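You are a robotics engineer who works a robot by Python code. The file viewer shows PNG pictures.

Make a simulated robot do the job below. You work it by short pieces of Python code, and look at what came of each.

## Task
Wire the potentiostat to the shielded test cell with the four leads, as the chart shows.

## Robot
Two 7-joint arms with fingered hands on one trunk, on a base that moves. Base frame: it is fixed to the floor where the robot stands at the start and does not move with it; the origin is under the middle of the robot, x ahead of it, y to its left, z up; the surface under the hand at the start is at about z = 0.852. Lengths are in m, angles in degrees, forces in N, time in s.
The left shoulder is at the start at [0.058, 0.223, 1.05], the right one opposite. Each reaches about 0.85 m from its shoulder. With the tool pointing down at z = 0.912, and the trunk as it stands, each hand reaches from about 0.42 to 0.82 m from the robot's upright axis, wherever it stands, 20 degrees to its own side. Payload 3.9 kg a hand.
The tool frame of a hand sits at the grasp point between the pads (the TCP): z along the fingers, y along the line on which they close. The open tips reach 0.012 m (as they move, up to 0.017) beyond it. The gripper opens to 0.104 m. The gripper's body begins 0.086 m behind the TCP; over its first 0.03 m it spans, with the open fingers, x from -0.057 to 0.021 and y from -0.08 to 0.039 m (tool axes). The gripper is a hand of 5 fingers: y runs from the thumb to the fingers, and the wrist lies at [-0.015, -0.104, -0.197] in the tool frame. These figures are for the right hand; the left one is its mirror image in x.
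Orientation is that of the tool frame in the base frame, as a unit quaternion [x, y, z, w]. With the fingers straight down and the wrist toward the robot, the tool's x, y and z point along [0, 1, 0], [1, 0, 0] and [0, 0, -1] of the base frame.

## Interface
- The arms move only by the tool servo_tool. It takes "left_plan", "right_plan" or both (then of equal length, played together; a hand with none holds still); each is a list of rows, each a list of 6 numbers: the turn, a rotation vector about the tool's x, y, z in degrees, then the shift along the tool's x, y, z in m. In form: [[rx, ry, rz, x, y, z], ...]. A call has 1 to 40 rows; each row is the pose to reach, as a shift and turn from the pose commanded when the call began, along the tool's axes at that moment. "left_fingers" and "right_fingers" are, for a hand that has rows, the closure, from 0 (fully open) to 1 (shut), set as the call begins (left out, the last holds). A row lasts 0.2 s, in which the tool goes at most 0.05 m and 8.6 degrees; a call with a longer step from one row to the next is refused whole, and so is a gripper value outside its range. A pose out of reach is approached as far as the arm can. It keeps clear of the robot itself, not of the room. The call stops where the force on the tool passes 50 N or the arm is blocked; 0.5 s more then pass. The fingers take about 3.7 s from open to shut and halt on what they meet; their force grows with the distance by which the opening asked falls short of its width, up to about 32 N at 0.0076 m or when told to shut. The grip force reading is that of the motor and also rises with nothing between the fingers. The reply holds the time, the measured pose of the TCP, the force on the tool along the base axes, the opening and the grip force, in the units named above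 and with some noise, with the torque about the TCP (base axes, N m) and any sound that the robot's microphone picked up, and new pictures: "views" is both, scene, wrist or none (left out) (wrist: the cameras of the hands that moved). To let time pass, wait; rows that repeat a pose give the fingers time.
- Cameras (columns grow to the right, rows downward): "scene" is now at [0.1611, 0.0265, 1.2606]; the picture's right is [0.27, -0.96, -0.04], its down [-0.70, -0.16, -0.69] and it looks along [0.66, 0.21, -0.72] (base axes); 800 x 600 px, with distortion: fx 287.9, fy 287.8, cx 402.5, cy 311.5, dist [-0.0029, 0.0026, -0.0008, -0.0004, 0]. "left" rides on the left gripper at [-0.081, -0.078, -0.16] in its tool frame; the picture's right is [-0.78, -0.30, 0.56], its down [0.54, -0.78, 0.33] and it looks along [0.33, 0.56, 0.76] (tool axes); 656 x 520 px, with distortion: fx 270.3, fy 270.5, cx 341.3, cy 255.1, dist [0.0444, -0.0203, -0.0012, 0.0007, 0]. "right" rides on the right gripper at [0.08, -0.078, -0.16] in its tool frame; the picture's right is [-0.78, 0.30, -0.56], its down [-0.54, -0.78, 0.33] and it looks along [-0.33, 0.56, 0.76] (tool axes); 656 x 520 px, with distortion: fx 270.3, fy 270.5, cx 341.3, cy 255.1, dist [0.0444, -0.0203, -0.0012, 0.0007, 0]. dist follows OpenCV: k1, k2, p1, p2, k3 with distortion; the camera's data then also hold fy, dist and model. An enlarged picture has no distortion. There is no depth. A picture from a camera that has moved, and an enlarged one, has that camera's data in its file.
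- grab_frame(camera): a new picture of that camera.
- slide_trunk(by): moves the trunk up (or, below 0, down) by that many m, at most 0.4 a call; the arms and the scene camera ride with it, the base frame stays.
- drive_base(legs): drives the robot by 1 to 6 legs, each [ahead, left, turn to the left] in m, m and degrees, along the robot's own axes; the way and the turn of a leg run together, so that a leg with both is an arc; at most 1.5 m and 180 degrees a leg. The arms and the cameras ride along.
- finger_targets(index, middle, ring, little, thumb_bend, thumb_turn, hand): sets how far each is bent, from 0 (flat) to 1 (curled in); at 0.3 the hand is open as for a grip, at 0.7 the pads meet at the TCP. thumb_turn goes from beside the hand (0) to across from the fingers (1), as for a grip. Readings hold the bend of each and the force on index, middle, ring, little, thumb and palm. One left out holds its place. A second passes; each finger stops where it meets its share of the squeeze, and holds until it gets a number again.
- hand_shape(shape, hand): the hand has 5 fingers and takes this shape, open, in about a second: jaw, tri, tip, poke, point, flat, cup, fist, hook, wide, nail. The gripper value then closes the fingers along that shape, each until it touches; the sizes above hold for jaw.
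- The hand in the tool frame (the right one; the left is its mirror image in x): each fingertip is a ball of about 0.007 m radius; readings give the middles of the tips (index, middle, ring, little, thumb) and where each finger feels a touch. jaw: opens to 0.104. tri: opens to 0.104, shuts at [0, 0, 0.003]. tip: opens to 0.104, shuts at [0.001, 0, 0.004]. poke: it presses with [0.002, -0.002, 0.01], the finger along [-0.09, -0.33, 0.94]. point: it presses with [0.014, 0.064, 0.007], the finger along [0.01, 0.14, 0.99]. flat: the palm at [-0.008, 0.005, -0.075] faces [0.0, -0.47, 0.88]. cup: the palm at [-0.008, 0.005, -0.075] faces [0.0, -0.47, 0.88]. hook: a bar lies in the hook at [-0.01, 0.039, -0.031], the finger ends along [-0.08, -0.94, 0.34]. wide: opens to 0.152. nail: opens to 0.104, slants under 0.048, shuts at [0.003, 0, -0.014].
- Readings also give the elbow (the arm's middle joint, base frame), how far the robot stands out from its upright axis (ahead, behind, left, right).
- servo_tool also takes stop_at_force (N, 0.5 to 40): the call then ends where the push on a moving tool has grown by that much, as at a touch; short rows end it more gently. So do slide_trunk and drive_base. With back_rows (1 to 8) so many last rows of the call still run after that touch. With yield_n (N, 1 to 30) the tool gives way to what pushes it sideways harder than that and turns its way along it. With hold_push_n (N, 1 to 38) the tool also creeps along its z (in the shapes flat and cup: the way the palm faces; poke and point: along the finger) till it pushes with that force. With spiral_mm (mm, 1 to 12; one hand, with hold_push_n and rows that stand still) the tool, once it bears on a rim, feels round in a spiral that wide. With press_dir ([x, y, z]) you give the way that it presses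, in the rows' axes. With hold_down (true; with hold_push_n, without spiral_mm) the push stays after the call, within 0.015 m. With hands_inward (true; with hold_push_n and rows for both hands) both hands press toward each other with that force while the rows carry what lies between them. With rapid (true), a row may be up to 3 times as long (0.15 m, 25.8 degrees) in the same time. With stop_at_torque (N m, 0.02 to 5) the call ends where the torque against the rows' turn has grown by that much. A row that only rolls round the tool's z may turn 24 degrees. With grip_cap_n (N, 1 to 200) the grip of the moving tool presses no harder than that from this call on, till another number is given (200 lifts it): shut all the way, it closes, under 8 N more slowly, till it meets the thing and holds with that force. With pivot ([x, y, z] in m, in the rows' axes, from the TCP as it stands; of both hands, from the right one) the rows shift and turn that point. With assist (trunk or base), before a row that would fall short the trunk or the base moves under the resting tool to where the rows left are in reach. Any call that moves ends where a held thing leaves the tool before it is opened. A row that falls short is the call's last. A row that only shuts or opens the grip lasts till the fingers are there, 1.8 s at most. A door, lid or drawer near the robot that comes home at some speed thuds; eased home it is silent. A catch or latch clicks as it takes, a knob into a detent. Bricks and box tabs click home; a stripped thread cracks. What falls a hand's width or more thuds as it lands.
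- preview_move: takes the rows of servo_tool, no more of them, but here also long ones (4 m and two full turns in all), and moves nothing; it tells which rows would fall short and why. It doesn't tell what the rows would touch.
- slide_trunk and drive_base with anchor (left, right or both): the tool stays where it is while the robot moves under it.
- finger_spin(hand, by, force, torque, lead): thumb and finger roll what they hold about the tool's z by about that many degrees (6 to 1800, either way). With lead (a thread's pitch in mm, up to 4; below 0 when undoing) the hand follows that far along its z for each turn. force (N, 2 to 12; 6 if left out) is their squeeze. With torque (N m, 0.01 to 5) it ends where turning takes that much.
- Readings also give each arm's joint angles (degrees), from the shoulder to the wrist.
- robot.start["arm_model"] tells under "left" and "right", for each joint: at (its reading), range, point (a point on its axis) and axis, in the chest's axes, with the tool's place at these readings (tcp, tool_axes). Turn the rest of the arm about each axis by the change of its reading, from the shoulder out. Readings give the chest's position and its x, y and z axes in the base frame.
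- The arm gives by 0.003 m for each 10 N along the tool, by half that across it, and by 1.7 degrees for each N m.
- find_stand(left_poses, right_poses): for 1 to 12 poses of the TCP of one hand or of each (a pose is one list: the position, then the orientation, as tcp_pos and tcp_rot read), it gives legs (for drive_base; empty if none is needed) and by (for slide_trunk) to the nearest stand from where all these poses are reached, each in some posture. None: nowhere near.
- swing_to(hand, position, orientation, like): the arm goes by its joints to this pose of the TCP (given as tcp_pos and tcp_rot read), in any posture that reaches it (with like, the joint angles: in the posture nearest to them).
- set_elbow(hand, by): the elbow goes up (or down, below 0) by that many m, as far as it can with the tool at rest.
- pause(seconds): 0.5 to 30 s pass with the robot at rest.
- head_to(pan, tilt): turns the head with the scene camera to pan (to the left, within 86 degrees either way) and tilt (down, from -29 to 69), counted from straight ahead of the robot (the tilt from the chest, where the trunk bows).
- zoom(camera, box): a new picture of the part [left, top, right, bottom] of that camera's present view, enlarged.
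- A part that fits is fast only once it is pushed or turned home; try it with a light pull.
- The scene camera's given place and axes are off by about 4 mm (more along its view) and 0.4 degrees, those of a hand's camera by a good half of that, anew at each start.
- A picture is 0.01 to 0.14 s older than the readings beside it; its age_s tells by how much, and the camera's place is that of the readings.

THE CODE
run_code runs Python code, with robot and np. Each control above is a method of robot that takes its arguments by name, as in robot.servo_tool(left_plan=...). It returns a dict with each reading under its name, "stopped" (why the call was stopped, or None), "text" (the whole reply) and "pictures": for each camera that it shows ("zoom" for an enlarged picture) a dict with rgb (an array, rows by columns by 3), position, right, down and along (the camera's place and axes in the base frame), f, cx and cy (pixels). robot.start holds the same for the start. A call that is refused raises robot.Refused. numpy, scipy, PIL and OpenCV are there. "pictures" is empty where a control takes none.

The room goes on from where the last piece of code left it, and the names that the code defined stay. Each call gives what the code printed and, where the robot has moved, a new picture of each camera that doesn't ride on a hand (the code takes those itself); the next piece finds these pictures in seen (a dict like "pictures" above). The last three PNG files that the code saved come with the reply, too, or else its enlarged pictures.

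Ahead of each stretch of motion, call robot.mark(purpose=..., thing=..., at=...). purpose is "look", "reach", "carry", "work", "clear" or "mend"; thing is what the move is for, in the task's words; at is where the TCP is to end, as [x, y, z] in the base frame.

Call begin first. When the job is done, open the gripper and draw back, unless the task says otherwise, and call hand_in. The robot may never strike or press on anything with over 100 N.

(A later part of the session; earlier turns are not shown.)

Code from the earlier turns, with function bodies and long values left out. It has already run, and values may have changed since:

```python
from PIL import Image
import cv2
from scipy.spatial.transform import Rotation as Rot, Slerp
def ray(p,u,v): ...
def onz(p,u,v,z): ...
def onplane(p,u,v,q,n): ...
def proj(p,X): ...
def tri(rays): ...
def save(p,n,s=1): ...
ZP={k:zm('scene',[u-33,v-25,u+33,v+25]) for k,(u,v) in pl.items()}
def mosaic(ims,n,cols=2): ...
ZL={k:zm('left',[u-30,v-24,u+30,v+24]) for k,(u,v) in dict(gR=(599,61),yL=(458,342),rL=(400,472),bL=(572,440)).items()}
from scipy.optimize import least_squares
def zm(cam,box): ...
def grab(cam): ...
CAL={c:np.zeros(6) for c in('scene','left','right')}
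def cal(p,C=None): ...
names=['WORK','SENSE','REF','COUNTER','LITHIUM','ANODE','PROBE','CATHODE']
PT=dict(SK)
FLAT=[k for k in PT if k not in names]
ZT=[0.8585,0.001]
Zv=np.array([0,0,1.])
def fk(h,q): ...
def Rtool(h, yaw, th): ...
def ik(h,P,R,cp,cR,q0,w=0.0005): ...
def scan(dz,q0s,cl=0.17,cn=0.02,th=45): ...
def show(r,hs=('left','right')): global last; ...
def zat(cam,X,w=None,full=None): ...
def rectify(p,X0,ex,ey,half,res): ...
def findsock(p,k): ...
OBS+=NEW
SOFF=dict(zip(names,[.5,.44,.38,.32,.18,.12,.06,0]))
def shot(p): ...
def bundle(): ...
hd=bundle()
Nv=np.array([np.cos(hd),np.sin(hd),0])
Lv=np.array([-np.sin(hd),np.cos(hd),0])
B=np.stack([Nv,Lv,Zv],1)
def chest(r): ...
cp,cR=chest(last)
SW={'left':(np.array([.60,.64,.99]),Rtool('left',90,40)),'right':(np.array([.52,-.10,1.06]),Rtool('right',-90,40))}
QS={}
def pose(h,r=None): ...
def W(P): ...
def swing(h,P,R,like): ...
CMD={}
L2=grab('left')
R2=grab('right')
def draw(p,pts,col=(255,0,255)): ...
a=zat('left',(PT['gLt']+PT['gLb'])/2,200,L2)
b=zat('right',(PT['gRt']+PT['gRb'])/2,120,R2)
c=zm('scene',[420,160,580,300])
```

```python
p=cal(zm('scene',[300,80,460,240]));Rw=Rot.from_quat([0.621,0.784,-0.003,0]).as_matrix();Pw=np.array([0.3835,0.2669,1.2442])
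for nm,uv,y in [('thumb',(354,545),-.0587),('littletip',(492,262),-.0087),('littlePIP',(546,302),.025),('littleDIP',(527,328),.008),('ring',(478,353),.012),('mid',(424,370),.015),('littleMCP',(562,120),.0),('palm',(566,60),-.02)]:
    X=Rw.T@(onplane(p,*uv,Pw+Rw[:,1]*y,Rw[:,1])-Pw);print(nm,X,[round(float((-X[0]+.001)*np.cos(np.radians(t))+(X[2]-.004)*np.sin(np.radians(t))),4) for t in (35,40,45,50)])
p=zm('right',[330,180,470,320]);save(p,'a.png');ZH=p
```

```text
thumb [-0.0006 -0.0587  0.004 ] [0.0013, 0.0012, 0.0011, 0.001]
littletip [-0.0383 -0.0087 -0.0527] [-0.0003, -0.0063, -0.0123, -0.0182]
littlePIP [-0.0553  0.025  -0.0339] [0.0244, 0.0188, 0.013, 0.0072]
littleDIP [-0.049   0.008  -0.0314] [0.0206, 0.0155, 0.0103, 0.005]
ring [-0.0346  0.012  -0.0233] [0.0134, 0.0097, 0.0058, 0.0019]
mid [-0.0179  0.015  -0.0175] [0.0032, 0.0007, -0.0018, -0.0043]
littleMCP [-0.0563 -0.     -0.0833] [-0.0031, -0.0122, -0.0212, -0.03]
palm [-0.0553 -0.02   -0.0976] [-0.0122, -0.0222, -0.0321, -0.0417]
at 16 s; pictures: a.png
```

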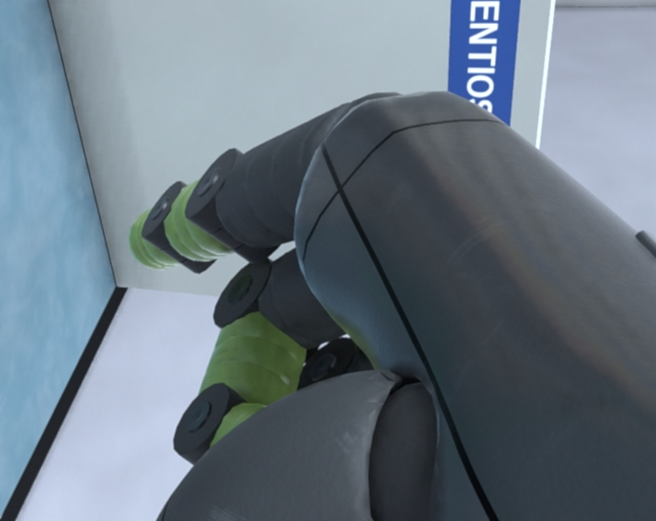

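```python
p=cal(ZH);Rw=Rot.from_quat(last['right_tcp_rot']).as_matrix();Pw=np.array(last['right_tcp_pos'])
for nm,uv,x in [('tip',(152,243),.0003),('DIP',(160,212),.008),('PIP',(212,178),.011),('MCPsil',(400,93),.008),('MCPsil',(450,93),.008),('back',(520,135),.008),('back',(620,220),.008),('midPIP',(240,295),-.003),('midDIP',(198,420),-.003)]:
    print(nm,Rw.T@(onplane(p,*uv,Pw+Rw[:,0]*x,Rw[:,0])-Pw))
def path(P0,R0,wps,vs=0.04,va=8.0,n=None,smooth=True):
    # smooth path through waypoints [(P,R)...] -> list of poses
    from scipy.interpolate import PchipInterpolator
    Ps=np.array([P0]+[w[0] for w in wps],float);Rs=Rot.from_matrix([R0]+[w[1] for w in wps])
    c=[max(np.linalg.norm(Ps[i+1]-Ps[i])/vs,np.degrees((Rs[i].inv()*Rs[i+1]).magnitude())/va,1e-3) for i in range(len(wps))]
    T=np.concatenate([[0],np.cumsum(c)]);f=PchipInterpolator(T,Ps) if smooth else (lambda t:np.stack([np.interp(t,T,Ps[:,j]) for j in range(3)],1));sl=Slerp(T,Rs)
    m=n or max(1,int(np.ceil(T[-1])))
    while True:
        t=np.linspace(0,T[-1],m+1);t[-1]=T[-1];Q=f(t)
        if n or np.linalg.norm(np.diff(Q,axis=0),axis=1).max()<0.048:break
        m+=1
    return list(zip(Q[1:],sl(t[1:]).as_matrix()))
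def rows(h,poses):
    P0,R0=CMD[h]
    return [[float(v) for v in np.concatenate([np.degrees(Rot.from_matrix(R0.T@R).as_rotvec()),R0.T@(P-P0)])] for P,R in poses]
def plan(w,vs=0.04,va=8.0,n=None,smooth=True):
    m=n or max(len(path(*CMD[h],w[h],vs,va,None,smooth)) for h in w)
    return {h:path(*CMD[h],w[h],vs,va,m,smooth) for h in w}
def go(w,fing=None,vs=0.04,va=8.0,n=None,hold=0,smooth=True,**kw):
    pl=plan(w,vs,va,n,smooth);a={h+'_plan':rows(h,pl[h]+[pl[h][-1]]*hold) for h in w}
    if fing is not None:
        for h in w:a[h+'_fingers']=fing[h] if isinstance(fing,dict) else fing
    r=robot.servo_tool(**a,**kw)
    for h in w: CMD[h]=pl[h][-1] if (r['stopped'] is None and 'hold_push_n' not in kw) else (pose(h,r)[0],pl[h][-1][1] if np.allclose(CMD[h][1],pl[h][-1][1]) else pose(h,r)[1])
    show(r,list(w))
    for h in w:
        P,R=pose(h,r);print('  ',h,'err mm',((P-pl[h][-1][0])*1000).round(1),'deg',np.degrees(Rot.from_matrix(R@pl[h][-1][1].T).as_rotvec()).round(1))
    ex={k:v for k,v in r.items() if k not in robot.start}
    if ex:print('   extra',ex)
    return r
def preview(w,**k):
    pl=plan(w,**k);r=robot.preview_move(**{h+'_plan':rows(h,pl[h]) for h in w});print(len(pl[list(w)[0]]),'rows:',r['text'])
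PIN={'left':np.array([-.001,0,.004]),'right':np.array([.001,0,.004])}
def pinch(h,X,yaw,th=45):
    R=Rtool(h,yaw,th);return np.array(X)-R@PIN[h],R
def plugpose(k,g=0.039):
    t=PT[k+'t']@B;b=PT[k+'b']@B;d=(t-b)/np.linalg.norm(t-b);return t-g*d,np.degrees(np.arctan2(d[1],d[0]))
XL,yl=plugpose('gL');XR,yr=plugpose('gR');print(XL,yl,XR,yr)
preview({'left':[pinch('left',XL+[0,0,.02],yl),pinch('left',XL,yl)],'right':[pinch('right',XR+[-.02,0,.03],yr+8),pinch('right',XR,yr+8)]})
```

```text
tip [0.0003 0.0579 0.0078]
DIP [ 0.008   0.054  -0.0068]
PIP [ 0.011   0.0487 -0.0295]
MCPsil [ 0.008   0.0445 -0.0734]
MCPsil [ 0.008   0.0372 -0.0839]
back [ 0.008   0.0206 -0.0967]
back [ 0.008  -0.0003 -0.1102]
midPIP [-0.003   0.0307 -0.028 ]
midDIP [-0.003   0.0043 -0.026 ]
[0.6793 0.6491 0.8584] 89.59530237496921 [ 0.6793 -0.0794  0.8583] -89.8014858176287
6 rows: every row is in reach
left fingertips at the last pose, as now bent (base frame): [[0.565, 0.803, 0.86], [0.511, 0.761, 0.902], [0.506, 0.766, 0.918], [0.504, 0.769, 0.93], [0.45, 0.776, 0.86]]
right fingertips at the last pose, as now bent (base frame): [[0.733, 0.104, 0.86], [0.665, 0.108, 0.901], [0.663, 0.101, 0.918], [0.664, 0.096, 0.931], [0.623, 0.06, 0.86]]
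at 16 s; pictures: scene
```

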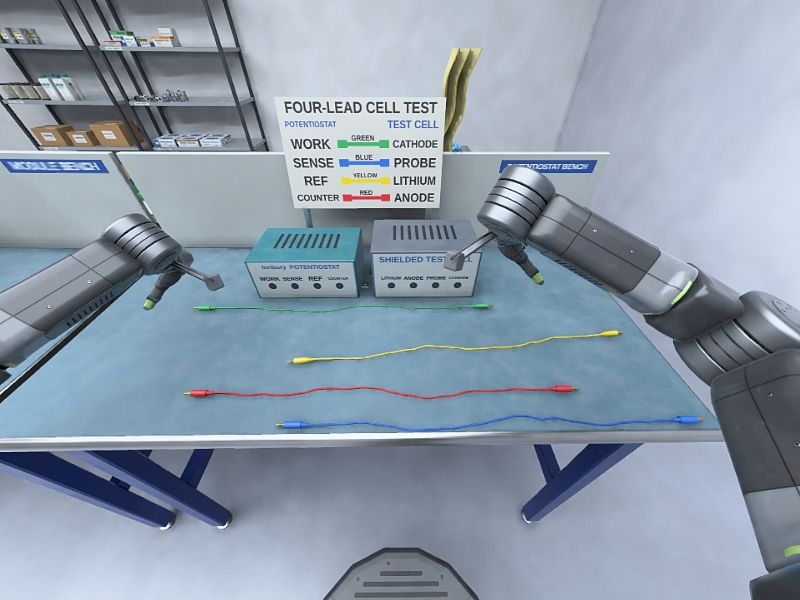

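```python
robot.mark(purpose='reach',thing='green lead',at=W(XR))
r=go({'left':[pinch('left',XL+[0,0,.018],yl)],'right':[pinch('right',XR+[-.06,0,.09],yr+4),pinch('right',XR+[-.015,0,.018],yr+4)]},fing=0.73,n=14,hold=1)
for h in ('left','right'):print(r[h+'_fingertips'],r[h+'_bend'])
def tips(h,r=None):
    r=r or last;P,R=pose(h,r);t=np.array(r[h+'_fingertips']);return P+t[[0,4]]@R.T
print(tips('left'),tips('right'))
def handviews(n='a.png',pts=None,w=220):
    global HV
    HV={'left':zm('left',[346-w/2,304-w*.396,346+w/2,304+w*.396]),'right':zm('right',[336-w/2,304-w*.396,336+w/2,304+w*.396])}
    mosaic([HV[h]['rgb'] if pts is None else draw(HV[h],pts) for h in HV],n)
def sceneviews(n='b.png',w=110,pts=None):
    global SV
    f=grab('scene');SV={h:zat('scene',last[h+'_tcp_pos'],w,f) for h in('left','right')}
    mosaic([SV[h]['rgb'] if pts is None else draw(SV[h],pts) for h in SV],n)
handviews(pts=[PT[k] for k in('gLt','gLb','gRt','gRb')]);sceneviews()
```

```text
t 20.3 stopped: None {}
left P [0.6783 0.6469 0.8784] F [-0.5 -0.4 -0.7] w 0.0248 gf 0.1 [0.0, 0.0, 0.0, 0.1, 0.0, 0.1] q [71.9, 41.0, -72.1, 53.9, 22.3, -57.4, 14.9] elb [0.27 0.56 1.07]
right P [ 0.6642 -0.0777  0.88  ] F [ 0.3  0.5 -0.4] w 0.0256 gf 0.1 [0.0, 0.1, 0.0, 0.0, 0.1, 0.1] q [74.2, 16.8, -79.7, 64.4, 16.2, -83.6, 31.2] elb [ 0.33 -0.16  1.06]
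   left err mm [-1.  -0.1 -1.5] deg [-0.   0.1 -0.1]
   right err mm [ 0.  -0.4  0.2] deg [0.1 0.1 0.3]
   extra {"left joints allow a turn about the tool's z of": [40.0, -60.0], "right joints allow a turn about the tool's z of": [60.0, -70.0]}
[[-0.0008, 0.0211, 0.0038], [0.0087, -0.0041, -0.0469], [0.0258, -0.0074, -0.056], [0.0371, -0.0083, -0.0615], [-0.0002, -0.0219, 0.0027]] [0.59, 0.93, 0.95, 0.96, 0.61, 1.0]
[[-0.0001, 0.021, 0.0039], [-0.0095, -0.0033, -0.0464], [-0.0255, -0.0072, -0.0549], [-0.0362, -0.0081, -0.0625], [-0.0001, -0.0218, 0.0029]] [0.58, 0.93, 0.95, 0.96, 0.6, 1.0]
[[0.6994 0.6488 0.8751]
 [0.6564 0.6488 0.8764]] [[ 0.6853 -0.0788  0.8773]
 [ 0.6426 -0.0815  0.8781]]
at 20 s; pictures: scene, a.png, b.png
```

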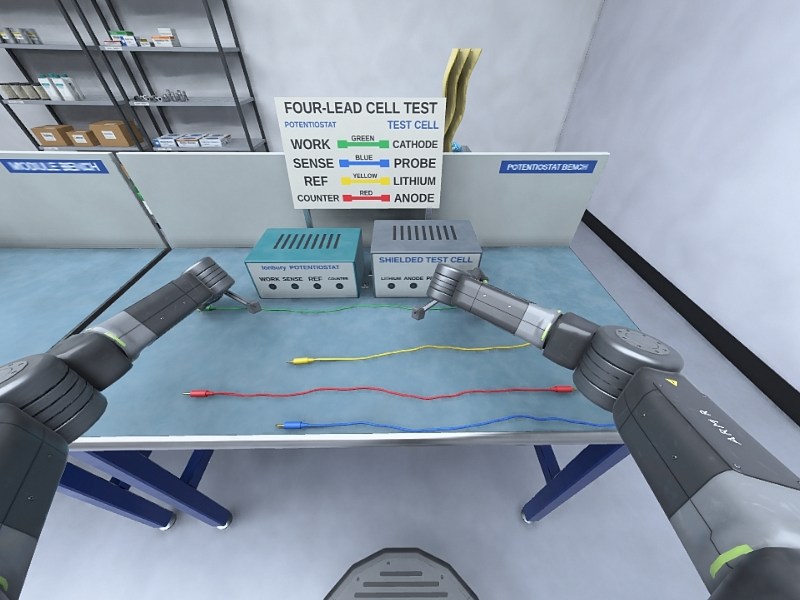

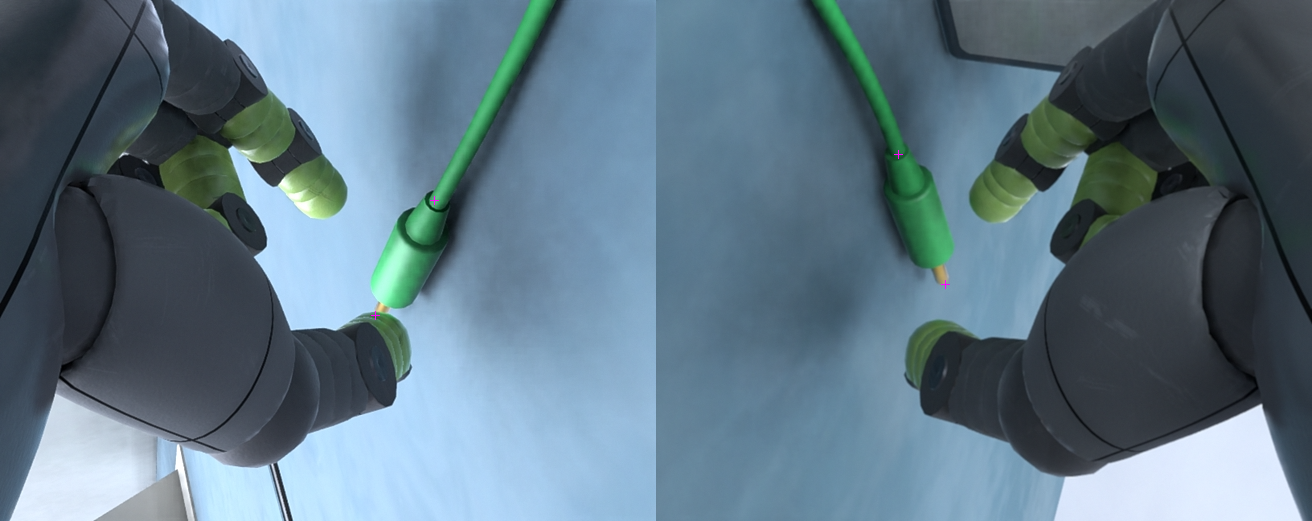

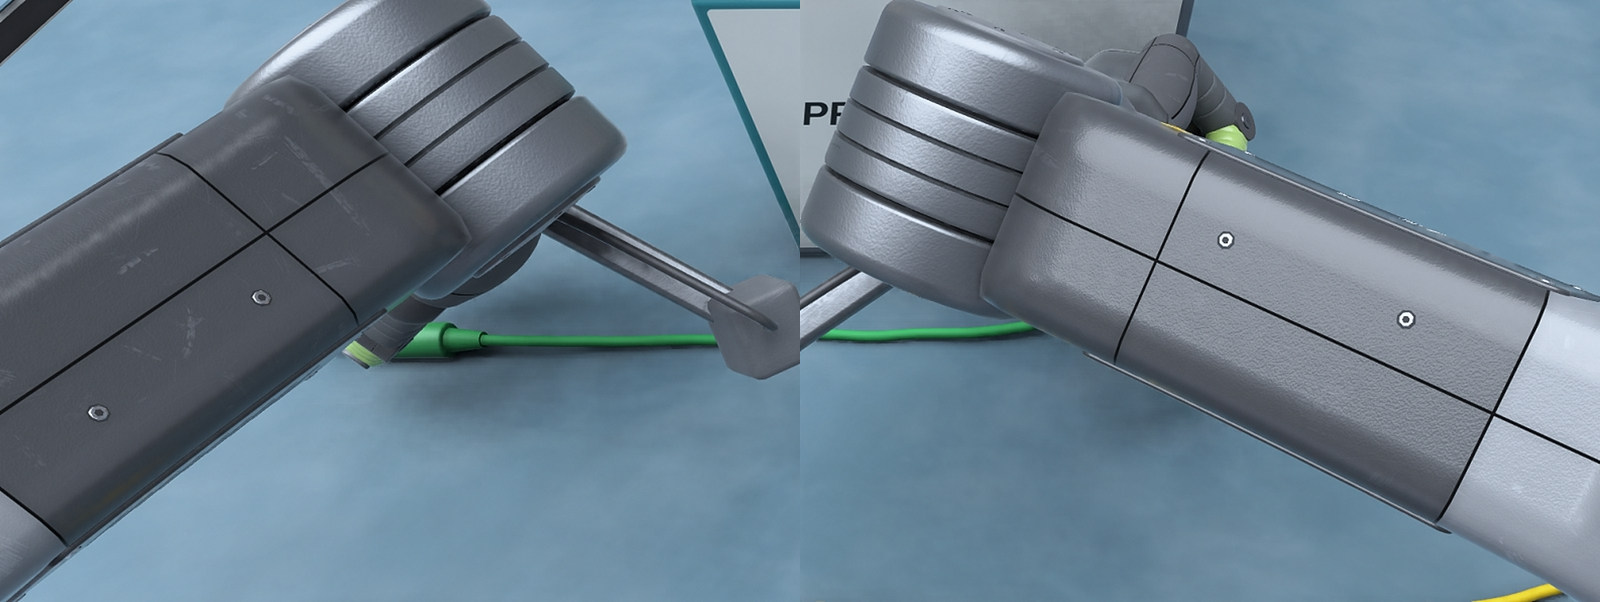

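```python
p=cal(HV['right']);Rw=Rot.from_quat(last['right_tcp_rot']).as_matrix();Pw=np.array(last['right_tcp_pos'])
X=onplane(p,1070-656,72,Pw+Rw[:,0]*.011,Rw[:,0]);print('PIP',Rw.T@(X-Pw),X@B)
PIN={'left':np.array([-.0005,0,.0035]),'right':np.array([.0003,0,.0035])}
assert (X@B)[0]+0.0125+0.009<0.7225
r=go({'left':[pinch('left',XL+[.001,0,.004],yl)],'right':[pinch('right',XR+[-.003,0,.015],yr+4),pinch('right',XR+[-.0025,0,.003],yr+4)]},n=5,stop_at_force=4,hold=2)
print(tips('left'),tips('right'))
handviews(pts=[PT[k] for k in('gLt','gLb','gRt','gRb')],w=120)
```

```text
PIP [ 0.011   0.0369 -0.0345] [ 0.6985 -0.0428  0.8966]
t 22.0 stopped: None {}
left P [0.6819 0.6464 0.8643] F [0.4 0.4 0.1] w 0.0248 gf 0.1 [0.1, 0.1, 0.0, 0.0, 0.0, 0.1] q [70.9, 39.6, -72.1, 51.3, 21.4, -55.4, 15.5] elb [0.27 0.55 1.06]
right P [ 0.6771 -0.0764  0.8634] F [-0.3  0.2  0.3] w 0.0256 gf 0.1 [0.0, 0.1, 0.0, 0.0, 0.0, 0.0] q [73.3, 14.2, -79.8, 58.1, 15.3, -79.7, 31.1] elb [ 0.33 -0.15  1.06]
   left err mm [ 1.6 -0.6 -0.9] deg [-0.   0.1 -0.1]
   right err mm [ 0.5  0.8 -0.6] deg [0.2 0.2 0.2]
   extra {'left_mean force': [-0.15, 0.22, 0.03], 'right_mean force': [0.06, -0.27, -0.27], "left joints allow a turn about the tool's z of": [40.0, -60.0], "right joints allow a turn about the tool's z of": [50.0, -60.0]}
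[[0.703  0.6484 0.861 ]
 [0.66   0.6484 0.8623]] [[ 0.6983 -0.0775  0.8606]
 [ 0.6556 -0.0801  0.8615]]
at 22 s; pictures: scene, a.png
```

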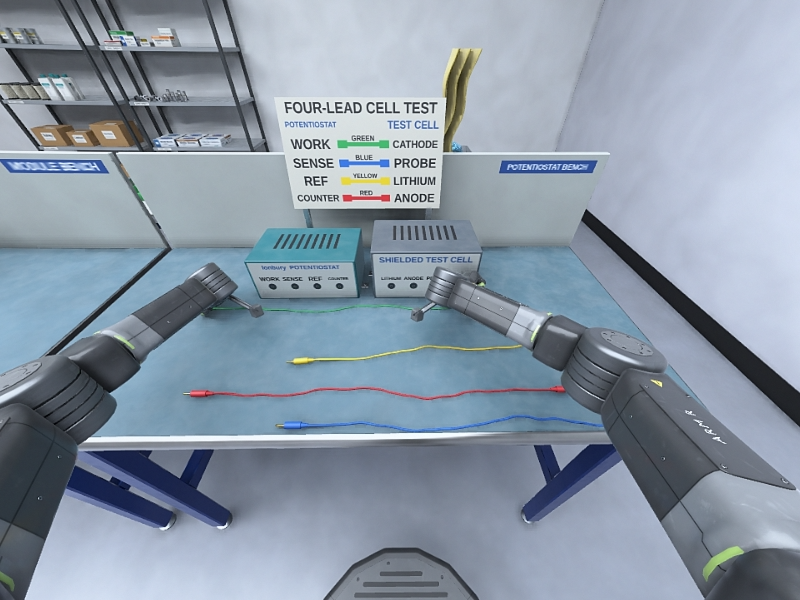

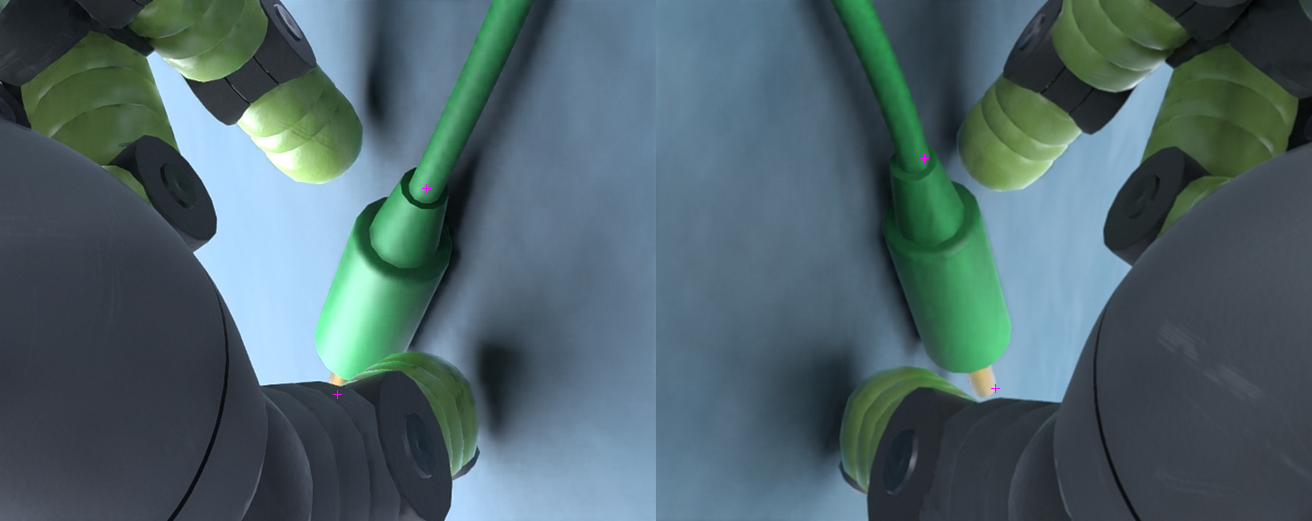

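```python
def rel(h,d): return (CMD[h][0]+np.array(d),CMD[h][1])
r=go({'left':[rel('left',[-.0015,0,-.0035])],'right':[rel('right',[0,0,-.003])]},n=5,stop_at_force=2.5,hold=2)
print(tips('left'),tips('right'))
```

```text
t 23.7 stopped: stopped in row 6 (right hand): the force on the tool changed by as much as was asked; the commanded pose now lies on the row's line, as far along as the tool got {}
left P [0.6805 0.6474 0.8628] F [-0.2  0.  -0.6] w 0.0289 gf 0.0 [0.1, 0.0, 0.0, 0.0, 0.1, 0.1] q [70.6, 39.7, -72.1, 51.6, 21.3, -55.5, 15.7] elb [0.28 0.55 1.06]
right P [ 0.677  -0.0765  0.8635] F [-0.2 -0.6  2. ] w 0.0323 gf 0.1 [0.8, 0.0, 0.0, 0.1, 0.3, 0.0] q [73.2, 14.0, -79.8, 57.8, 15.1, -79.4, 31.1] elb [ 0.33 -0.15  1.05]
   left err mm [1.7 0.4 1.1] deg [-0.1  0.1 -0.2]
   right err mm [0.3 0.6 2.5] deg [0.1 0.1 0.3]
   extra {'right_touch': [[0.0038, 0.0229, 0.0117], None, None, None, [0.0036, -0.0251, 0.0118]], "left joints allow a turn about the tool's z of": [40.0, -60.0], "right joints allow a turn about the tool's z of": [50.0, -60.0], 'stopped in row 6 (right hand)': "the force on the tool changed by as much as was asked; the commanded pose now lies on the row's line, as far along as the tool got"}
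[[0.7016 0.6493 0.8595]
 [0.6586 0.6484 0.8618]] [[ 0.6984 -0.0771  0.8619]
 [ 0.6558 -0.0795  0.862 ]]
at 24 s; pictures: scene
```

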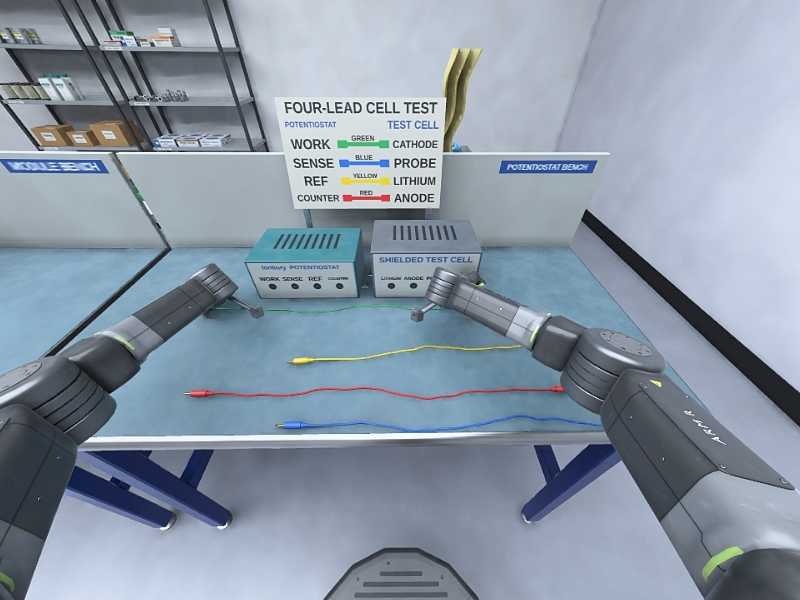

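```python
r=go({h:[rel(h,[0,0,0])] for h in('left','right')},n=1,fing=1.0)
for h in ('left','right'):print(r[h+'_fingertips'],r[h+'_bend'])
print(tips('left'),tips('right'))
handviews(w=120)
```

```text
t 25.4 stopped: None {}
left P [0.6798 0.6467 0.8635] F [-0.  -0.2  3.1] w 0.0037 gf 14.1 [17.9, 0.1, 0.1, 0.0, 18.4, 0.1] q [70.7, 39.7, -72.1, 51.6, 21.3, -55.5, 15.8] elb [0.28 0.55 1.06]
right P [ 0.6787 -0.0776  0.8628] F [ 0.1 -0.8  1.8] w 0.0051 gf 31.8 [32.8, 0.0, 0.1, 0.0, 29.9, 0.1] q [73.2, 14.0, -79.8, 57.7, 15.1, -79.5, 31.1] elb [ 0.33 -0.15  1.05]
   left err mm [-0.7 -0.7  0.7] deg [-0.1  0.  -0.2]
   right err mm [ 1.7 -1.  -0.7] deg [0.1 0.1 0.1]
   extra {'left_mean force': [0.12, 0.07, 1.64], 'left_touch': [[-0.0005, 0.0037, 0.0047], None, None, None, [0.0007, -0.0082, 0.0041]], 'right_mean force': [0.37, 0.04, 2.05], 'right_touch': [[0.0008, 0.0081, 0.0049], None, None, None, [-0.0001, -0.0046, 0.0029]], "left joints allow a turn about the tool's z of": [40.0, -60.0], "right joints allow a turn about the tool's z of": [50.0, -60.0]}
[[-0.0017, 0.0075, 0.0042], [0.0089, -0.0032, -0.0539], [0.0243, -0.0077, -0.0611], [0.0363, -0.0085, -0.067], [0.0004, -0.0126, 0.0035]] [0.68, 0.97, 0.99, 1.0, 0.66, 1.0]
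[[0.0012, 0.0108, 0.0038], [-0.0072, -0.0029, -0.0537], [-0.0241, -0.007, -0.0607], [-0.0359, -0.0081, -0.0676], [-0.0014, -0.0094, 0.0019]] [0.66, 0.97, 0.99, 1.0, 0.68, 1.0]
[[0.6873 0.6484 0.8593]
 [0.6672 0.6496 0.8613]] [[ 0.6896 -0.0786  0.8592]
 [ 0.6695 -0.0806  0.8625]]
at 26 s; pictures: scene, a.png
```

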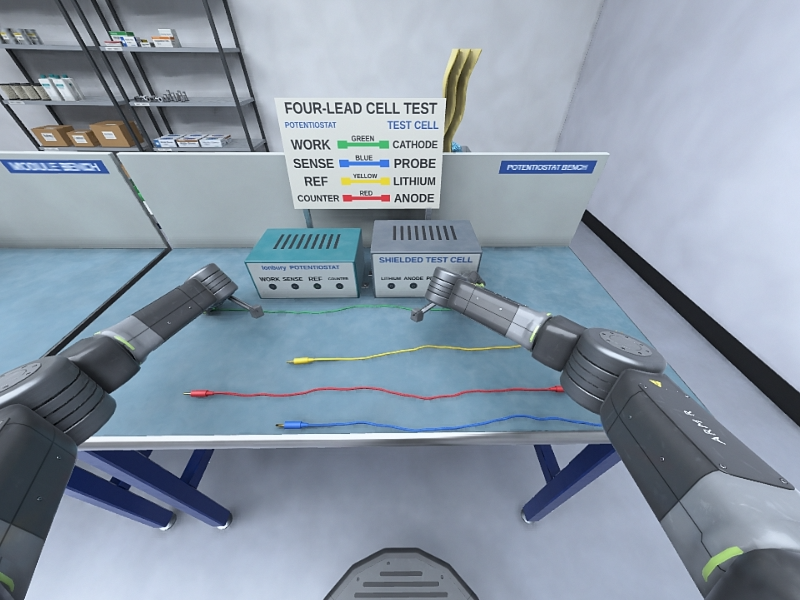

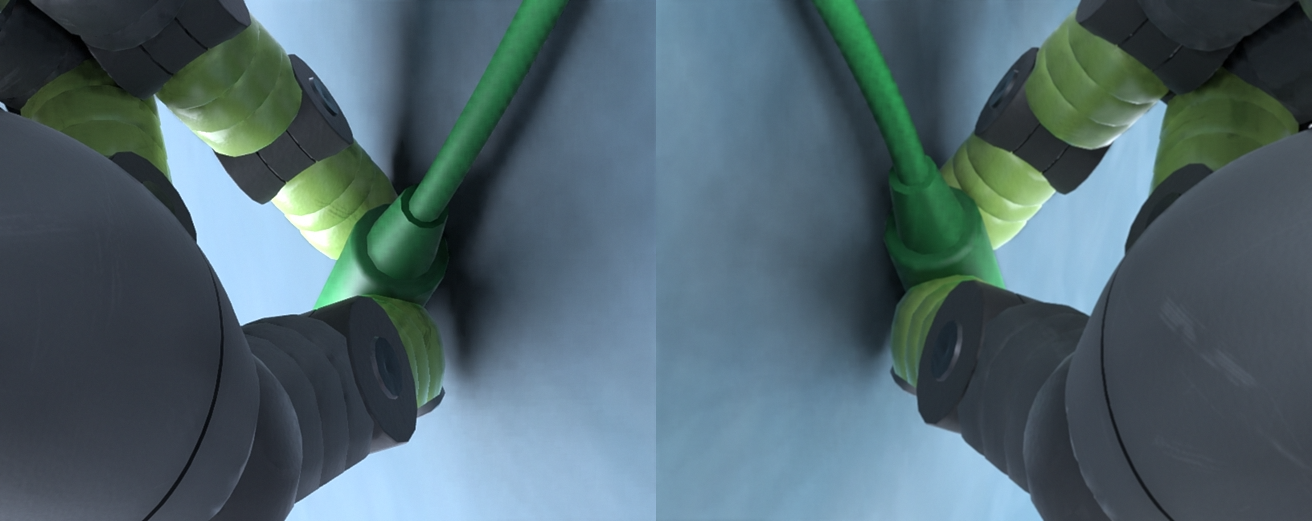

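```python
SB={k:PT[k]@B for k in names}
robot.mark(purpose='carry',thing='green lead',at=W(SB['CATHODE']-[.06,0,0]))
w={'left':[pinch('left',XL+[-.012,-.012,.025],yl-3),pinch('left',[.645,.55,.90],45),pinch('left',SB['WORK']-[.058,0,0],0)],
   'right':[pinch('right',XR+[-.016,0,.025],yr+7),pinch('right',[.645,-.05,.90],-45),pinch('right',SB['CATHODE']-[.058,0,0],0)]}
preview(w,va=6.5)
r=go(w,va=6.5,hold=1)
for h in ('left','right'):print(r[h+'_fingertips'],r[h+'_bend'])
handviews(w=120);sceneviews()
mosaic([draw(grab(h),[PT[k] for k in names]) for h in('left','right')],'c.png')
```

```text
15 rows: every row is in reach
left fingertips at the last pose, as now bent (base frame): [[0.535, 0.613, 0.896], [0.499, 0.615, 0.946], [0.504, 0.619, 0.962], [0.508, 0.621, 0.975], [0.53, 0.633, 0.897]]
right fingertips at the last pose, as now bent (base frame): [[0.649, 0.145, 0.895], [0.618, 0.123, 0.943], [0.624, 0.12, 0.96], [0.629, 0.121, 0.972], [0.654, 0.126, 0.898]]
t 29.3 stopped: None {}
left P [0.6605 0.4786 0.8999] F [ 0.4 -0.2 -0.3] w 0.0055 gf 14.7 [13.1, 0.0, 0.0, 0.0, 12.7, 0.0] q [68.4, 51.9, -66.4, 62.2, 119.9, -47.3, -116.9] elb [0.23 0.61 1.08]
right P [ 0.6626 -0.0227  0.8996] F [0.6 0.5 0.1] w 0.0058 gf 14.7 [12.4, 0.0, 0.1, 0.2, 12.4, 0.1] q [80.9, 40.5, -89.9, 75.6, 105.7, -26.8, -86.1] elb [ 0.28 -0.28  1.11]
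   left err mm [-2.4  0.3  0.7] deg [-0.4 -0.1 -0. ]
   right err mm [-0.2 -0.9  0.5] deg [ 0.2 -0.   0.4]
   extra {'left_touch': [[-0.0019, 0.0045, 0.005], None, None, None, [-0.0017, -0.0078, 0.0033]], 'right_touch': [[0.002, 0.0065, 0.0053], None, None, None, [0.0025, -0.0066, 0.0041]], "left joints allow a turn about the tool's z of": [160.0, -360.0], "right joints allow a turn about the tool's z of": [10.0, -180.0]}
[[-0.0017, 0.0075, 0.0042], [0.008, -0.0025, -0.0588], [0.025, -0.004, -0.0646], [0.0369, -0.0052, -0.0696], [-0.0011, -0.0126, 0.0024]] [0.68, 1.0, 1.0, 1.0, 0.66, 1.0]
[[0.0012, 0.0108, 0.0038], [-0.0085, -0.0021, -0.0593], [-0.0247, -0.0038, -0.066], [-0.0368, -0.0057, -0.0708], [0.0019, -0.0103, 0.0036]] [0.66, 1.0, 1.0, 1.0, 0.68, 1.0]
at 29 s; pictures: scene, a.png, b.png, c.png
```

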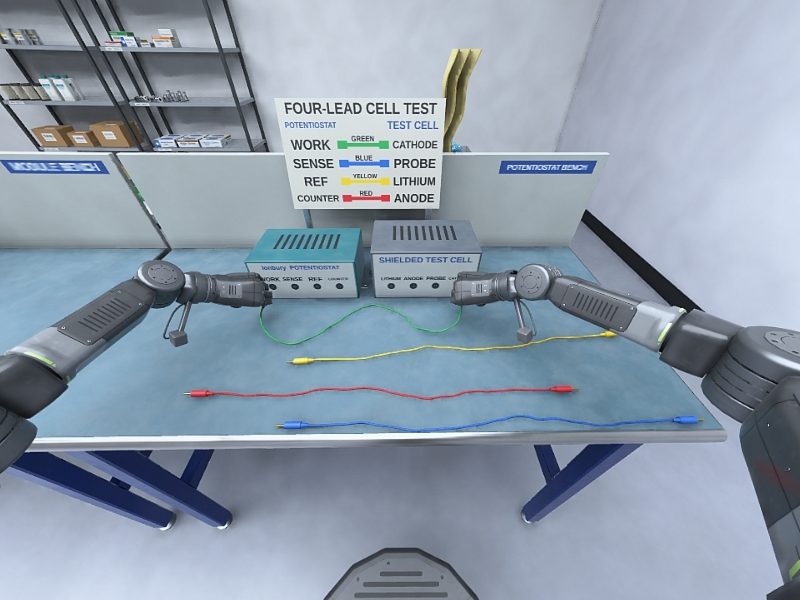

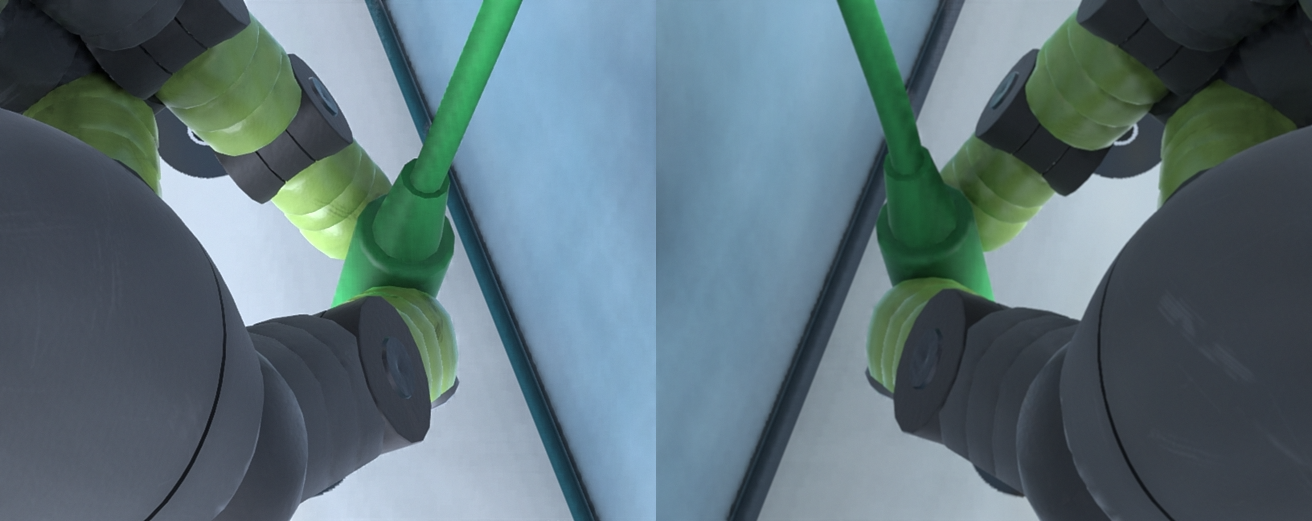

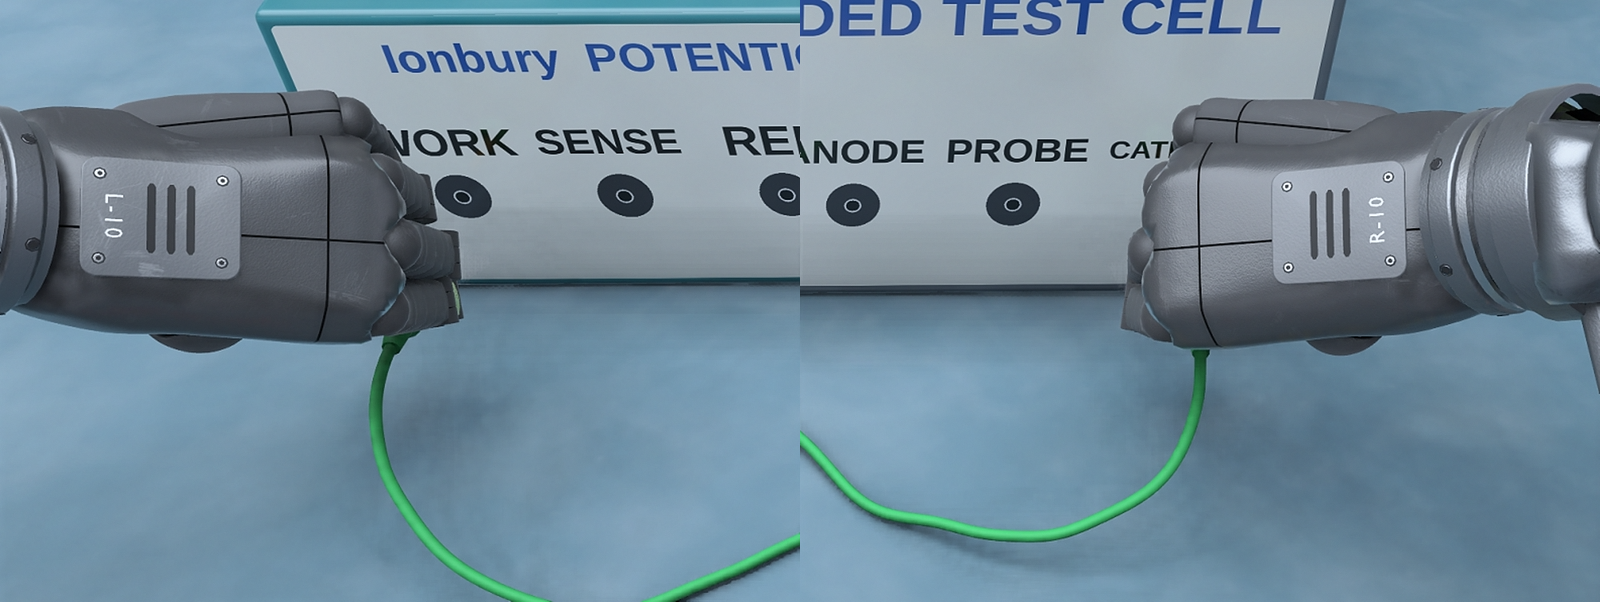

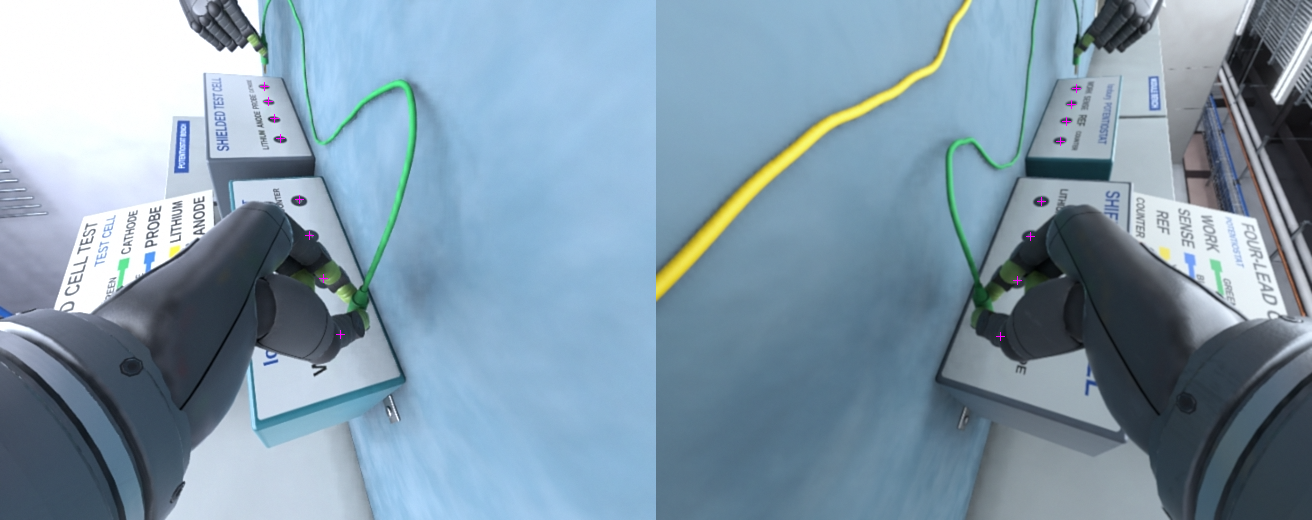

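```python
OT={'left':'right','right':'left'}
def views(hs=('left','right'),wo=80):
    global OV,XV,FV
    FV={h:grab(h) for h in OT};OV={};XV={}
    for h in hs:
        P,R=pose(h)
        OV[h]=zat(h,B@(P+R@PIN[h]-np.array([.008,0,0])),60,FV[h])
        X=B@(P+np.array([.02,0,-.003]));dist=np.dot(X-FV[OT[h]]['position'],FV[OT[h]]['along'])
        XV[h]=zat(OT[h],X,wo*.5/dist,FV[OT[h]])
views()
mosaic([OV[h]['rgb'] for h in OT],'a.png');mosaic([XV[h]['rgb'] for h in OT],'b.png')
```

```text
at 29 s; pictures: a.png, b.png
```

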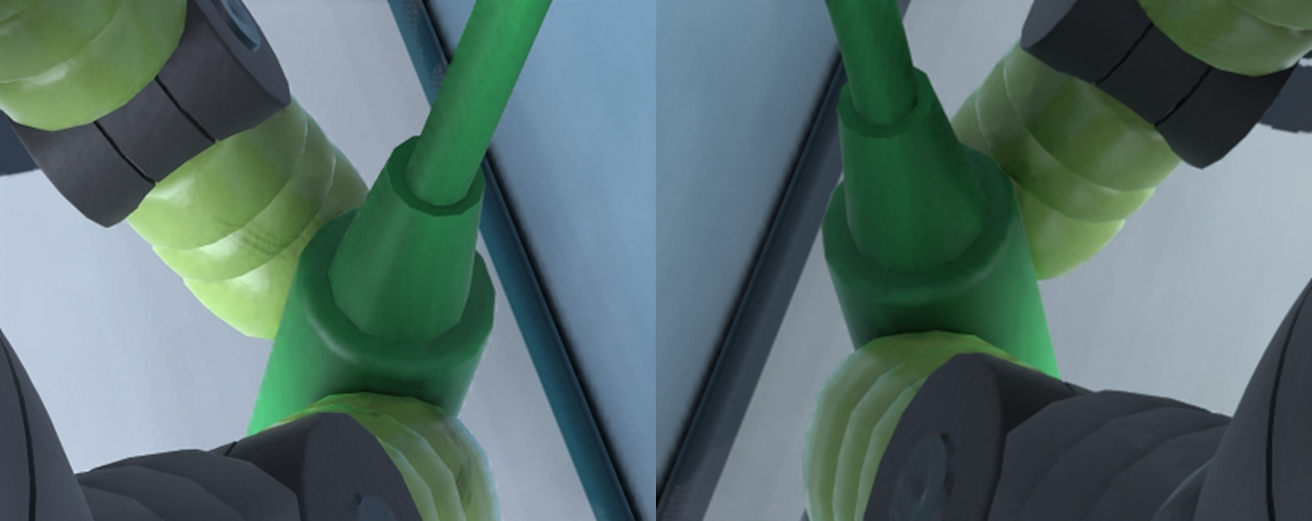

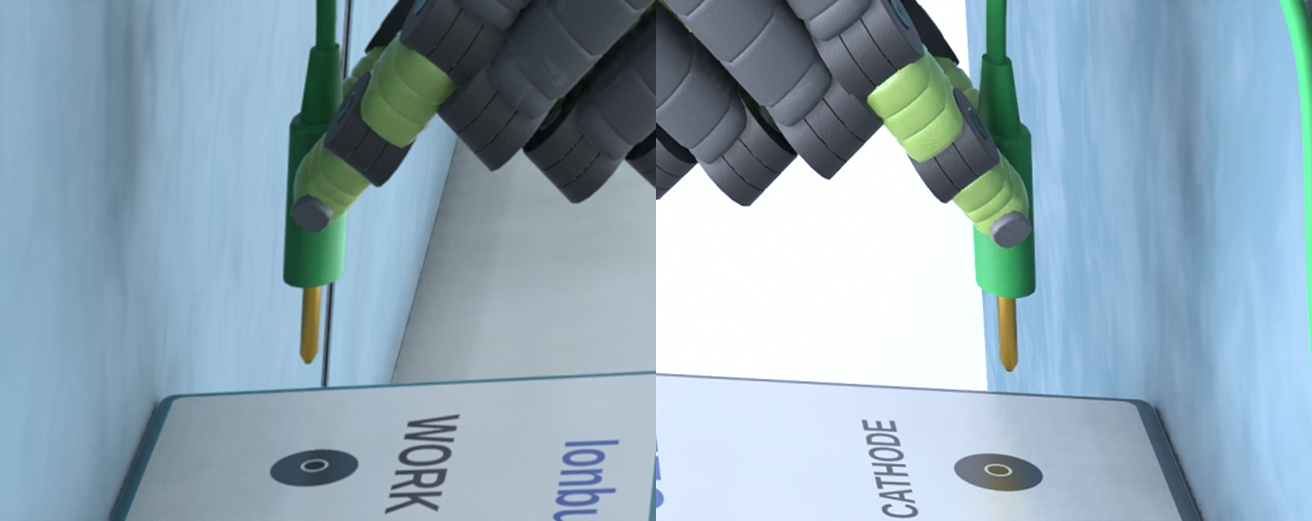

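```python
def cmask(rgb,c):
    hsv=cv2.cvtColor(cv2.GaussianBlur(rgb,(0,0),0.7),cv2.COLOR_RGB2HSV).astype(int);H,S,V=hsv[...,0],hsv[...,1],hsv[...,2]
    gold=(H>=12)&(H<=32)&(S>90)&(V>35)
    m={'g':(H>=57)&(H<=85)&(S>95),'y':(H>=18)&(H<=31)&(S>110),'r':((H>=168)|(H<=6))&(S>95),'b':(H>=104)&(H<=120)&(S>150)}[c]
    return ((m&(V>20))|gold).astype(np.uint8)
def edges(p,c,step=3):
    m=cv2.morphologyEx(cmask(p['rgb'],c),cv2.MORPH_OPEN,np.ones((3,3)))
    cs,_=cv2.findContours(m,cv2.RETR_EXTERNAL,cv2.CHAIN_APPROX_NONE)
    E=np.vstack([k[::step,0] for k in cs if len(k)>40]).astype(float);Hh,Ww=m.shape
    return E[(E[:,0]>2)&(E[:,1]>2)&(E[:,0]<Ww-3)&(E[:,1]<Hh-3)]
def dirs(p,E):
    d=((E[:,:1]-p['cx'])*p['right']+(E[:,1:]-p['cy'])*p['down'])/p['f']+p['along'];return d/np.linalg.norm(d,axis=1,keepdims=True)
import matplotlib
```

```text
Traceback (most recent call last):
  File "code25", line 14, in <module>
    import matplotlib
ModuleNotFoundError: No module named 'matplotlib'
at 29 s; pictures: none, as the robot has not moved
```

```python
for p,k in((ZL['yL'],'yL'),(ZP['gR'],'gR')):
    q=cal(p);E=edges(p,k[0],1);D=dirs(q,E);b=PT[k+'b'];a=PT[k+'t']-b;a/=np.linalg.norm(a)
    nn=np.cross(D,a);nn/=np.linalg.norm(nn,axis=1,keepdims=True);rr=nn@(q['position']-b)
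    s=np.array([np.linalg.lstsq(np.stack([a,-d],1),q['position']-b,rcond=None)[0][0] for d in D])
    print(k,'view',D.mean(0)@a,'smax',s.max());print([(x/2,round(float(np.ptp(rr[abs(s-x/2000)<.0002])*500),2)) for x in list(range(-2,4))+[12]+list(range(20,30))+[40,60]+list(range(80,88))+[100]+list(range(112,121)) if (abs(s-x/2000)<.0002).any()])
def addsock(cam,ks,full):
    for k in ks:
        p=zat(cam,PT[k],full=full)
        try: X,uv,ab=findsock(p,k)
        except Exception as e: print(k,'none');continue
        ok=abs(ab[0]-19.9)<.7 and abs(ab[1]-19.9)<.7
        print(cam,k,((X-PT[k])@B*1000).round(1),np.round(ab,1),ok)
        if ok:OBS.append((k,p,*uv))
addsock('left',names[3:],FV['left']);addsock('right',names[:5],FV['right'])
hd=bundle()
for k in ('WORK','CATHODE'):print(PT[k]@B)
save(XV['left'],'a.png',.3)
```

```text
yL view 0.08562995294809962 smax 0.06060880957264308
[(-1.0, 1.95), (-0.5, 1.99), (0.0, 1.95), (0.5, 2.67), (1.0, 2.97), (1.5, 3.05), (6.0, 3.56), (10.0, 4.08), (10.5, 4.16), (11.0, 4.21), (11.5, 4.25), (12.0, 4.29), (12.5, 4.46), (13.0, 5.99), (13.5, 6.25), (14.0, 6.34), (14.5, 6.34), (20.0, 6.35), (30.0, 6.37), (40.0, 6.34), (40.5, 6.34), (41.0, 6.3), (41.5, 6.35), (42.0, 6.35), (42.5, 6.35), (43.0, 6.05), (43.5, 2.61), (50.0, 1.72), (56.0, 1.72), (56.5, 1.68), (57.0, 1.68), (57.5, 1.68), (58.0, 1.68), (58.5, 1.68), (59.0, 1.55), (59.5, 1.34), (60.0, 1.03)]
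gR view 0.08594286976332985 smax 0.059770770881925714
[(-1.0, 1.95), (-0.5, 2.13), (0.0, 2.97), (0.5, 3.07), (1.0, 3.16), (1.5, 3.25), (6.0, 3.81), (10.0, 4.27), (10.5, 4.45), (11.0, 4.45), (11.5, 5.38), (12.0, 6.03), (12.5, 6.31), (13.0, 6.31), (13.5, 6.31), (14.0, 6.31), (14.5, 6.31), (20.0, 6.4), (30.0, 6.39), (40.0, 6.39), (40.5, 6.29), (41.0, 6.39), (41.5, 6.29), (42.0, 6.2), (42.5, 5.64), (43.0, 1.39), (43.5, 1.57), (50.0, 1.57), (56.0, 1.57), (56.5, 1.57), (57.0, 1.57), (57.5, 1.48), (58.0, 1.48), (58.5, 1.2), (59.0, 1.02), (59.5, 0.65)]
left COUNTER [-0.   2.9  0.1] [19.8 19.9] True
left LITHIUM [-0.   3.7  0.2] [19.7 19.9] True
left ANODE [-0.   4.2  0.2] [19.7 19.9] True
left PROBE [-0.   4.6  0.2] [19.8 19.8] True
left CATHODE [-0.   5.2  0.1] [19.9 19.9] True
right WORK [-0.   1.   0.6] [19.9 20. ] True
right SENSE [-0.   0.6  0.5] [19.8 19.9] True
right REF [-0.   0.5  0.5] [19.8 20. ] True
right COUNTER [-0.   0.5  0.4] [19.8 20. ] True
right LITHIUM [-0.   0.   0.2] [19.9 20. ] True
rms mm 0.1047703444922569 max 0.23398494395859323 z 0.8583368184545593 heading 13.505160281039068
scene [ 1.077   0.9319 -2.8723] [0.3461 0.285  0.0927]
left [-1.7541  0.1362  1.0572] [-0.0698  0.0861  0.1103]
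right [-0.1755 -0.6743  0.1688] [-0.128  0.105  0.025]
   left [0.  0.1 0. ] [-0.11  0.02  0.07]
   left [-0.1  0.1  0. ] [ 0.01  0.03 -0.02]
   left [-0.  -0.1 -0. ] [ 0.07 -0.01 -0.01]
   right [ 0.1  0.1 -0.1] [-0.07  0.06  0.01]
   right [-0.1 -0.2  0.1] [0.09 0.01 0.03]
   right [0.  0.1 0. ] [-0.08 -0.03 -0.04]
   scene [0. 0. 0.] [-0.01  0.   -0.  ]
   scene [ 0. -0. -0.] [0.01 0.   0.01]
[0.7238 0.4783 0.8964]
[ 0.7235 -0.0217  0.8964]
at 29 s; pictures: a.png
```

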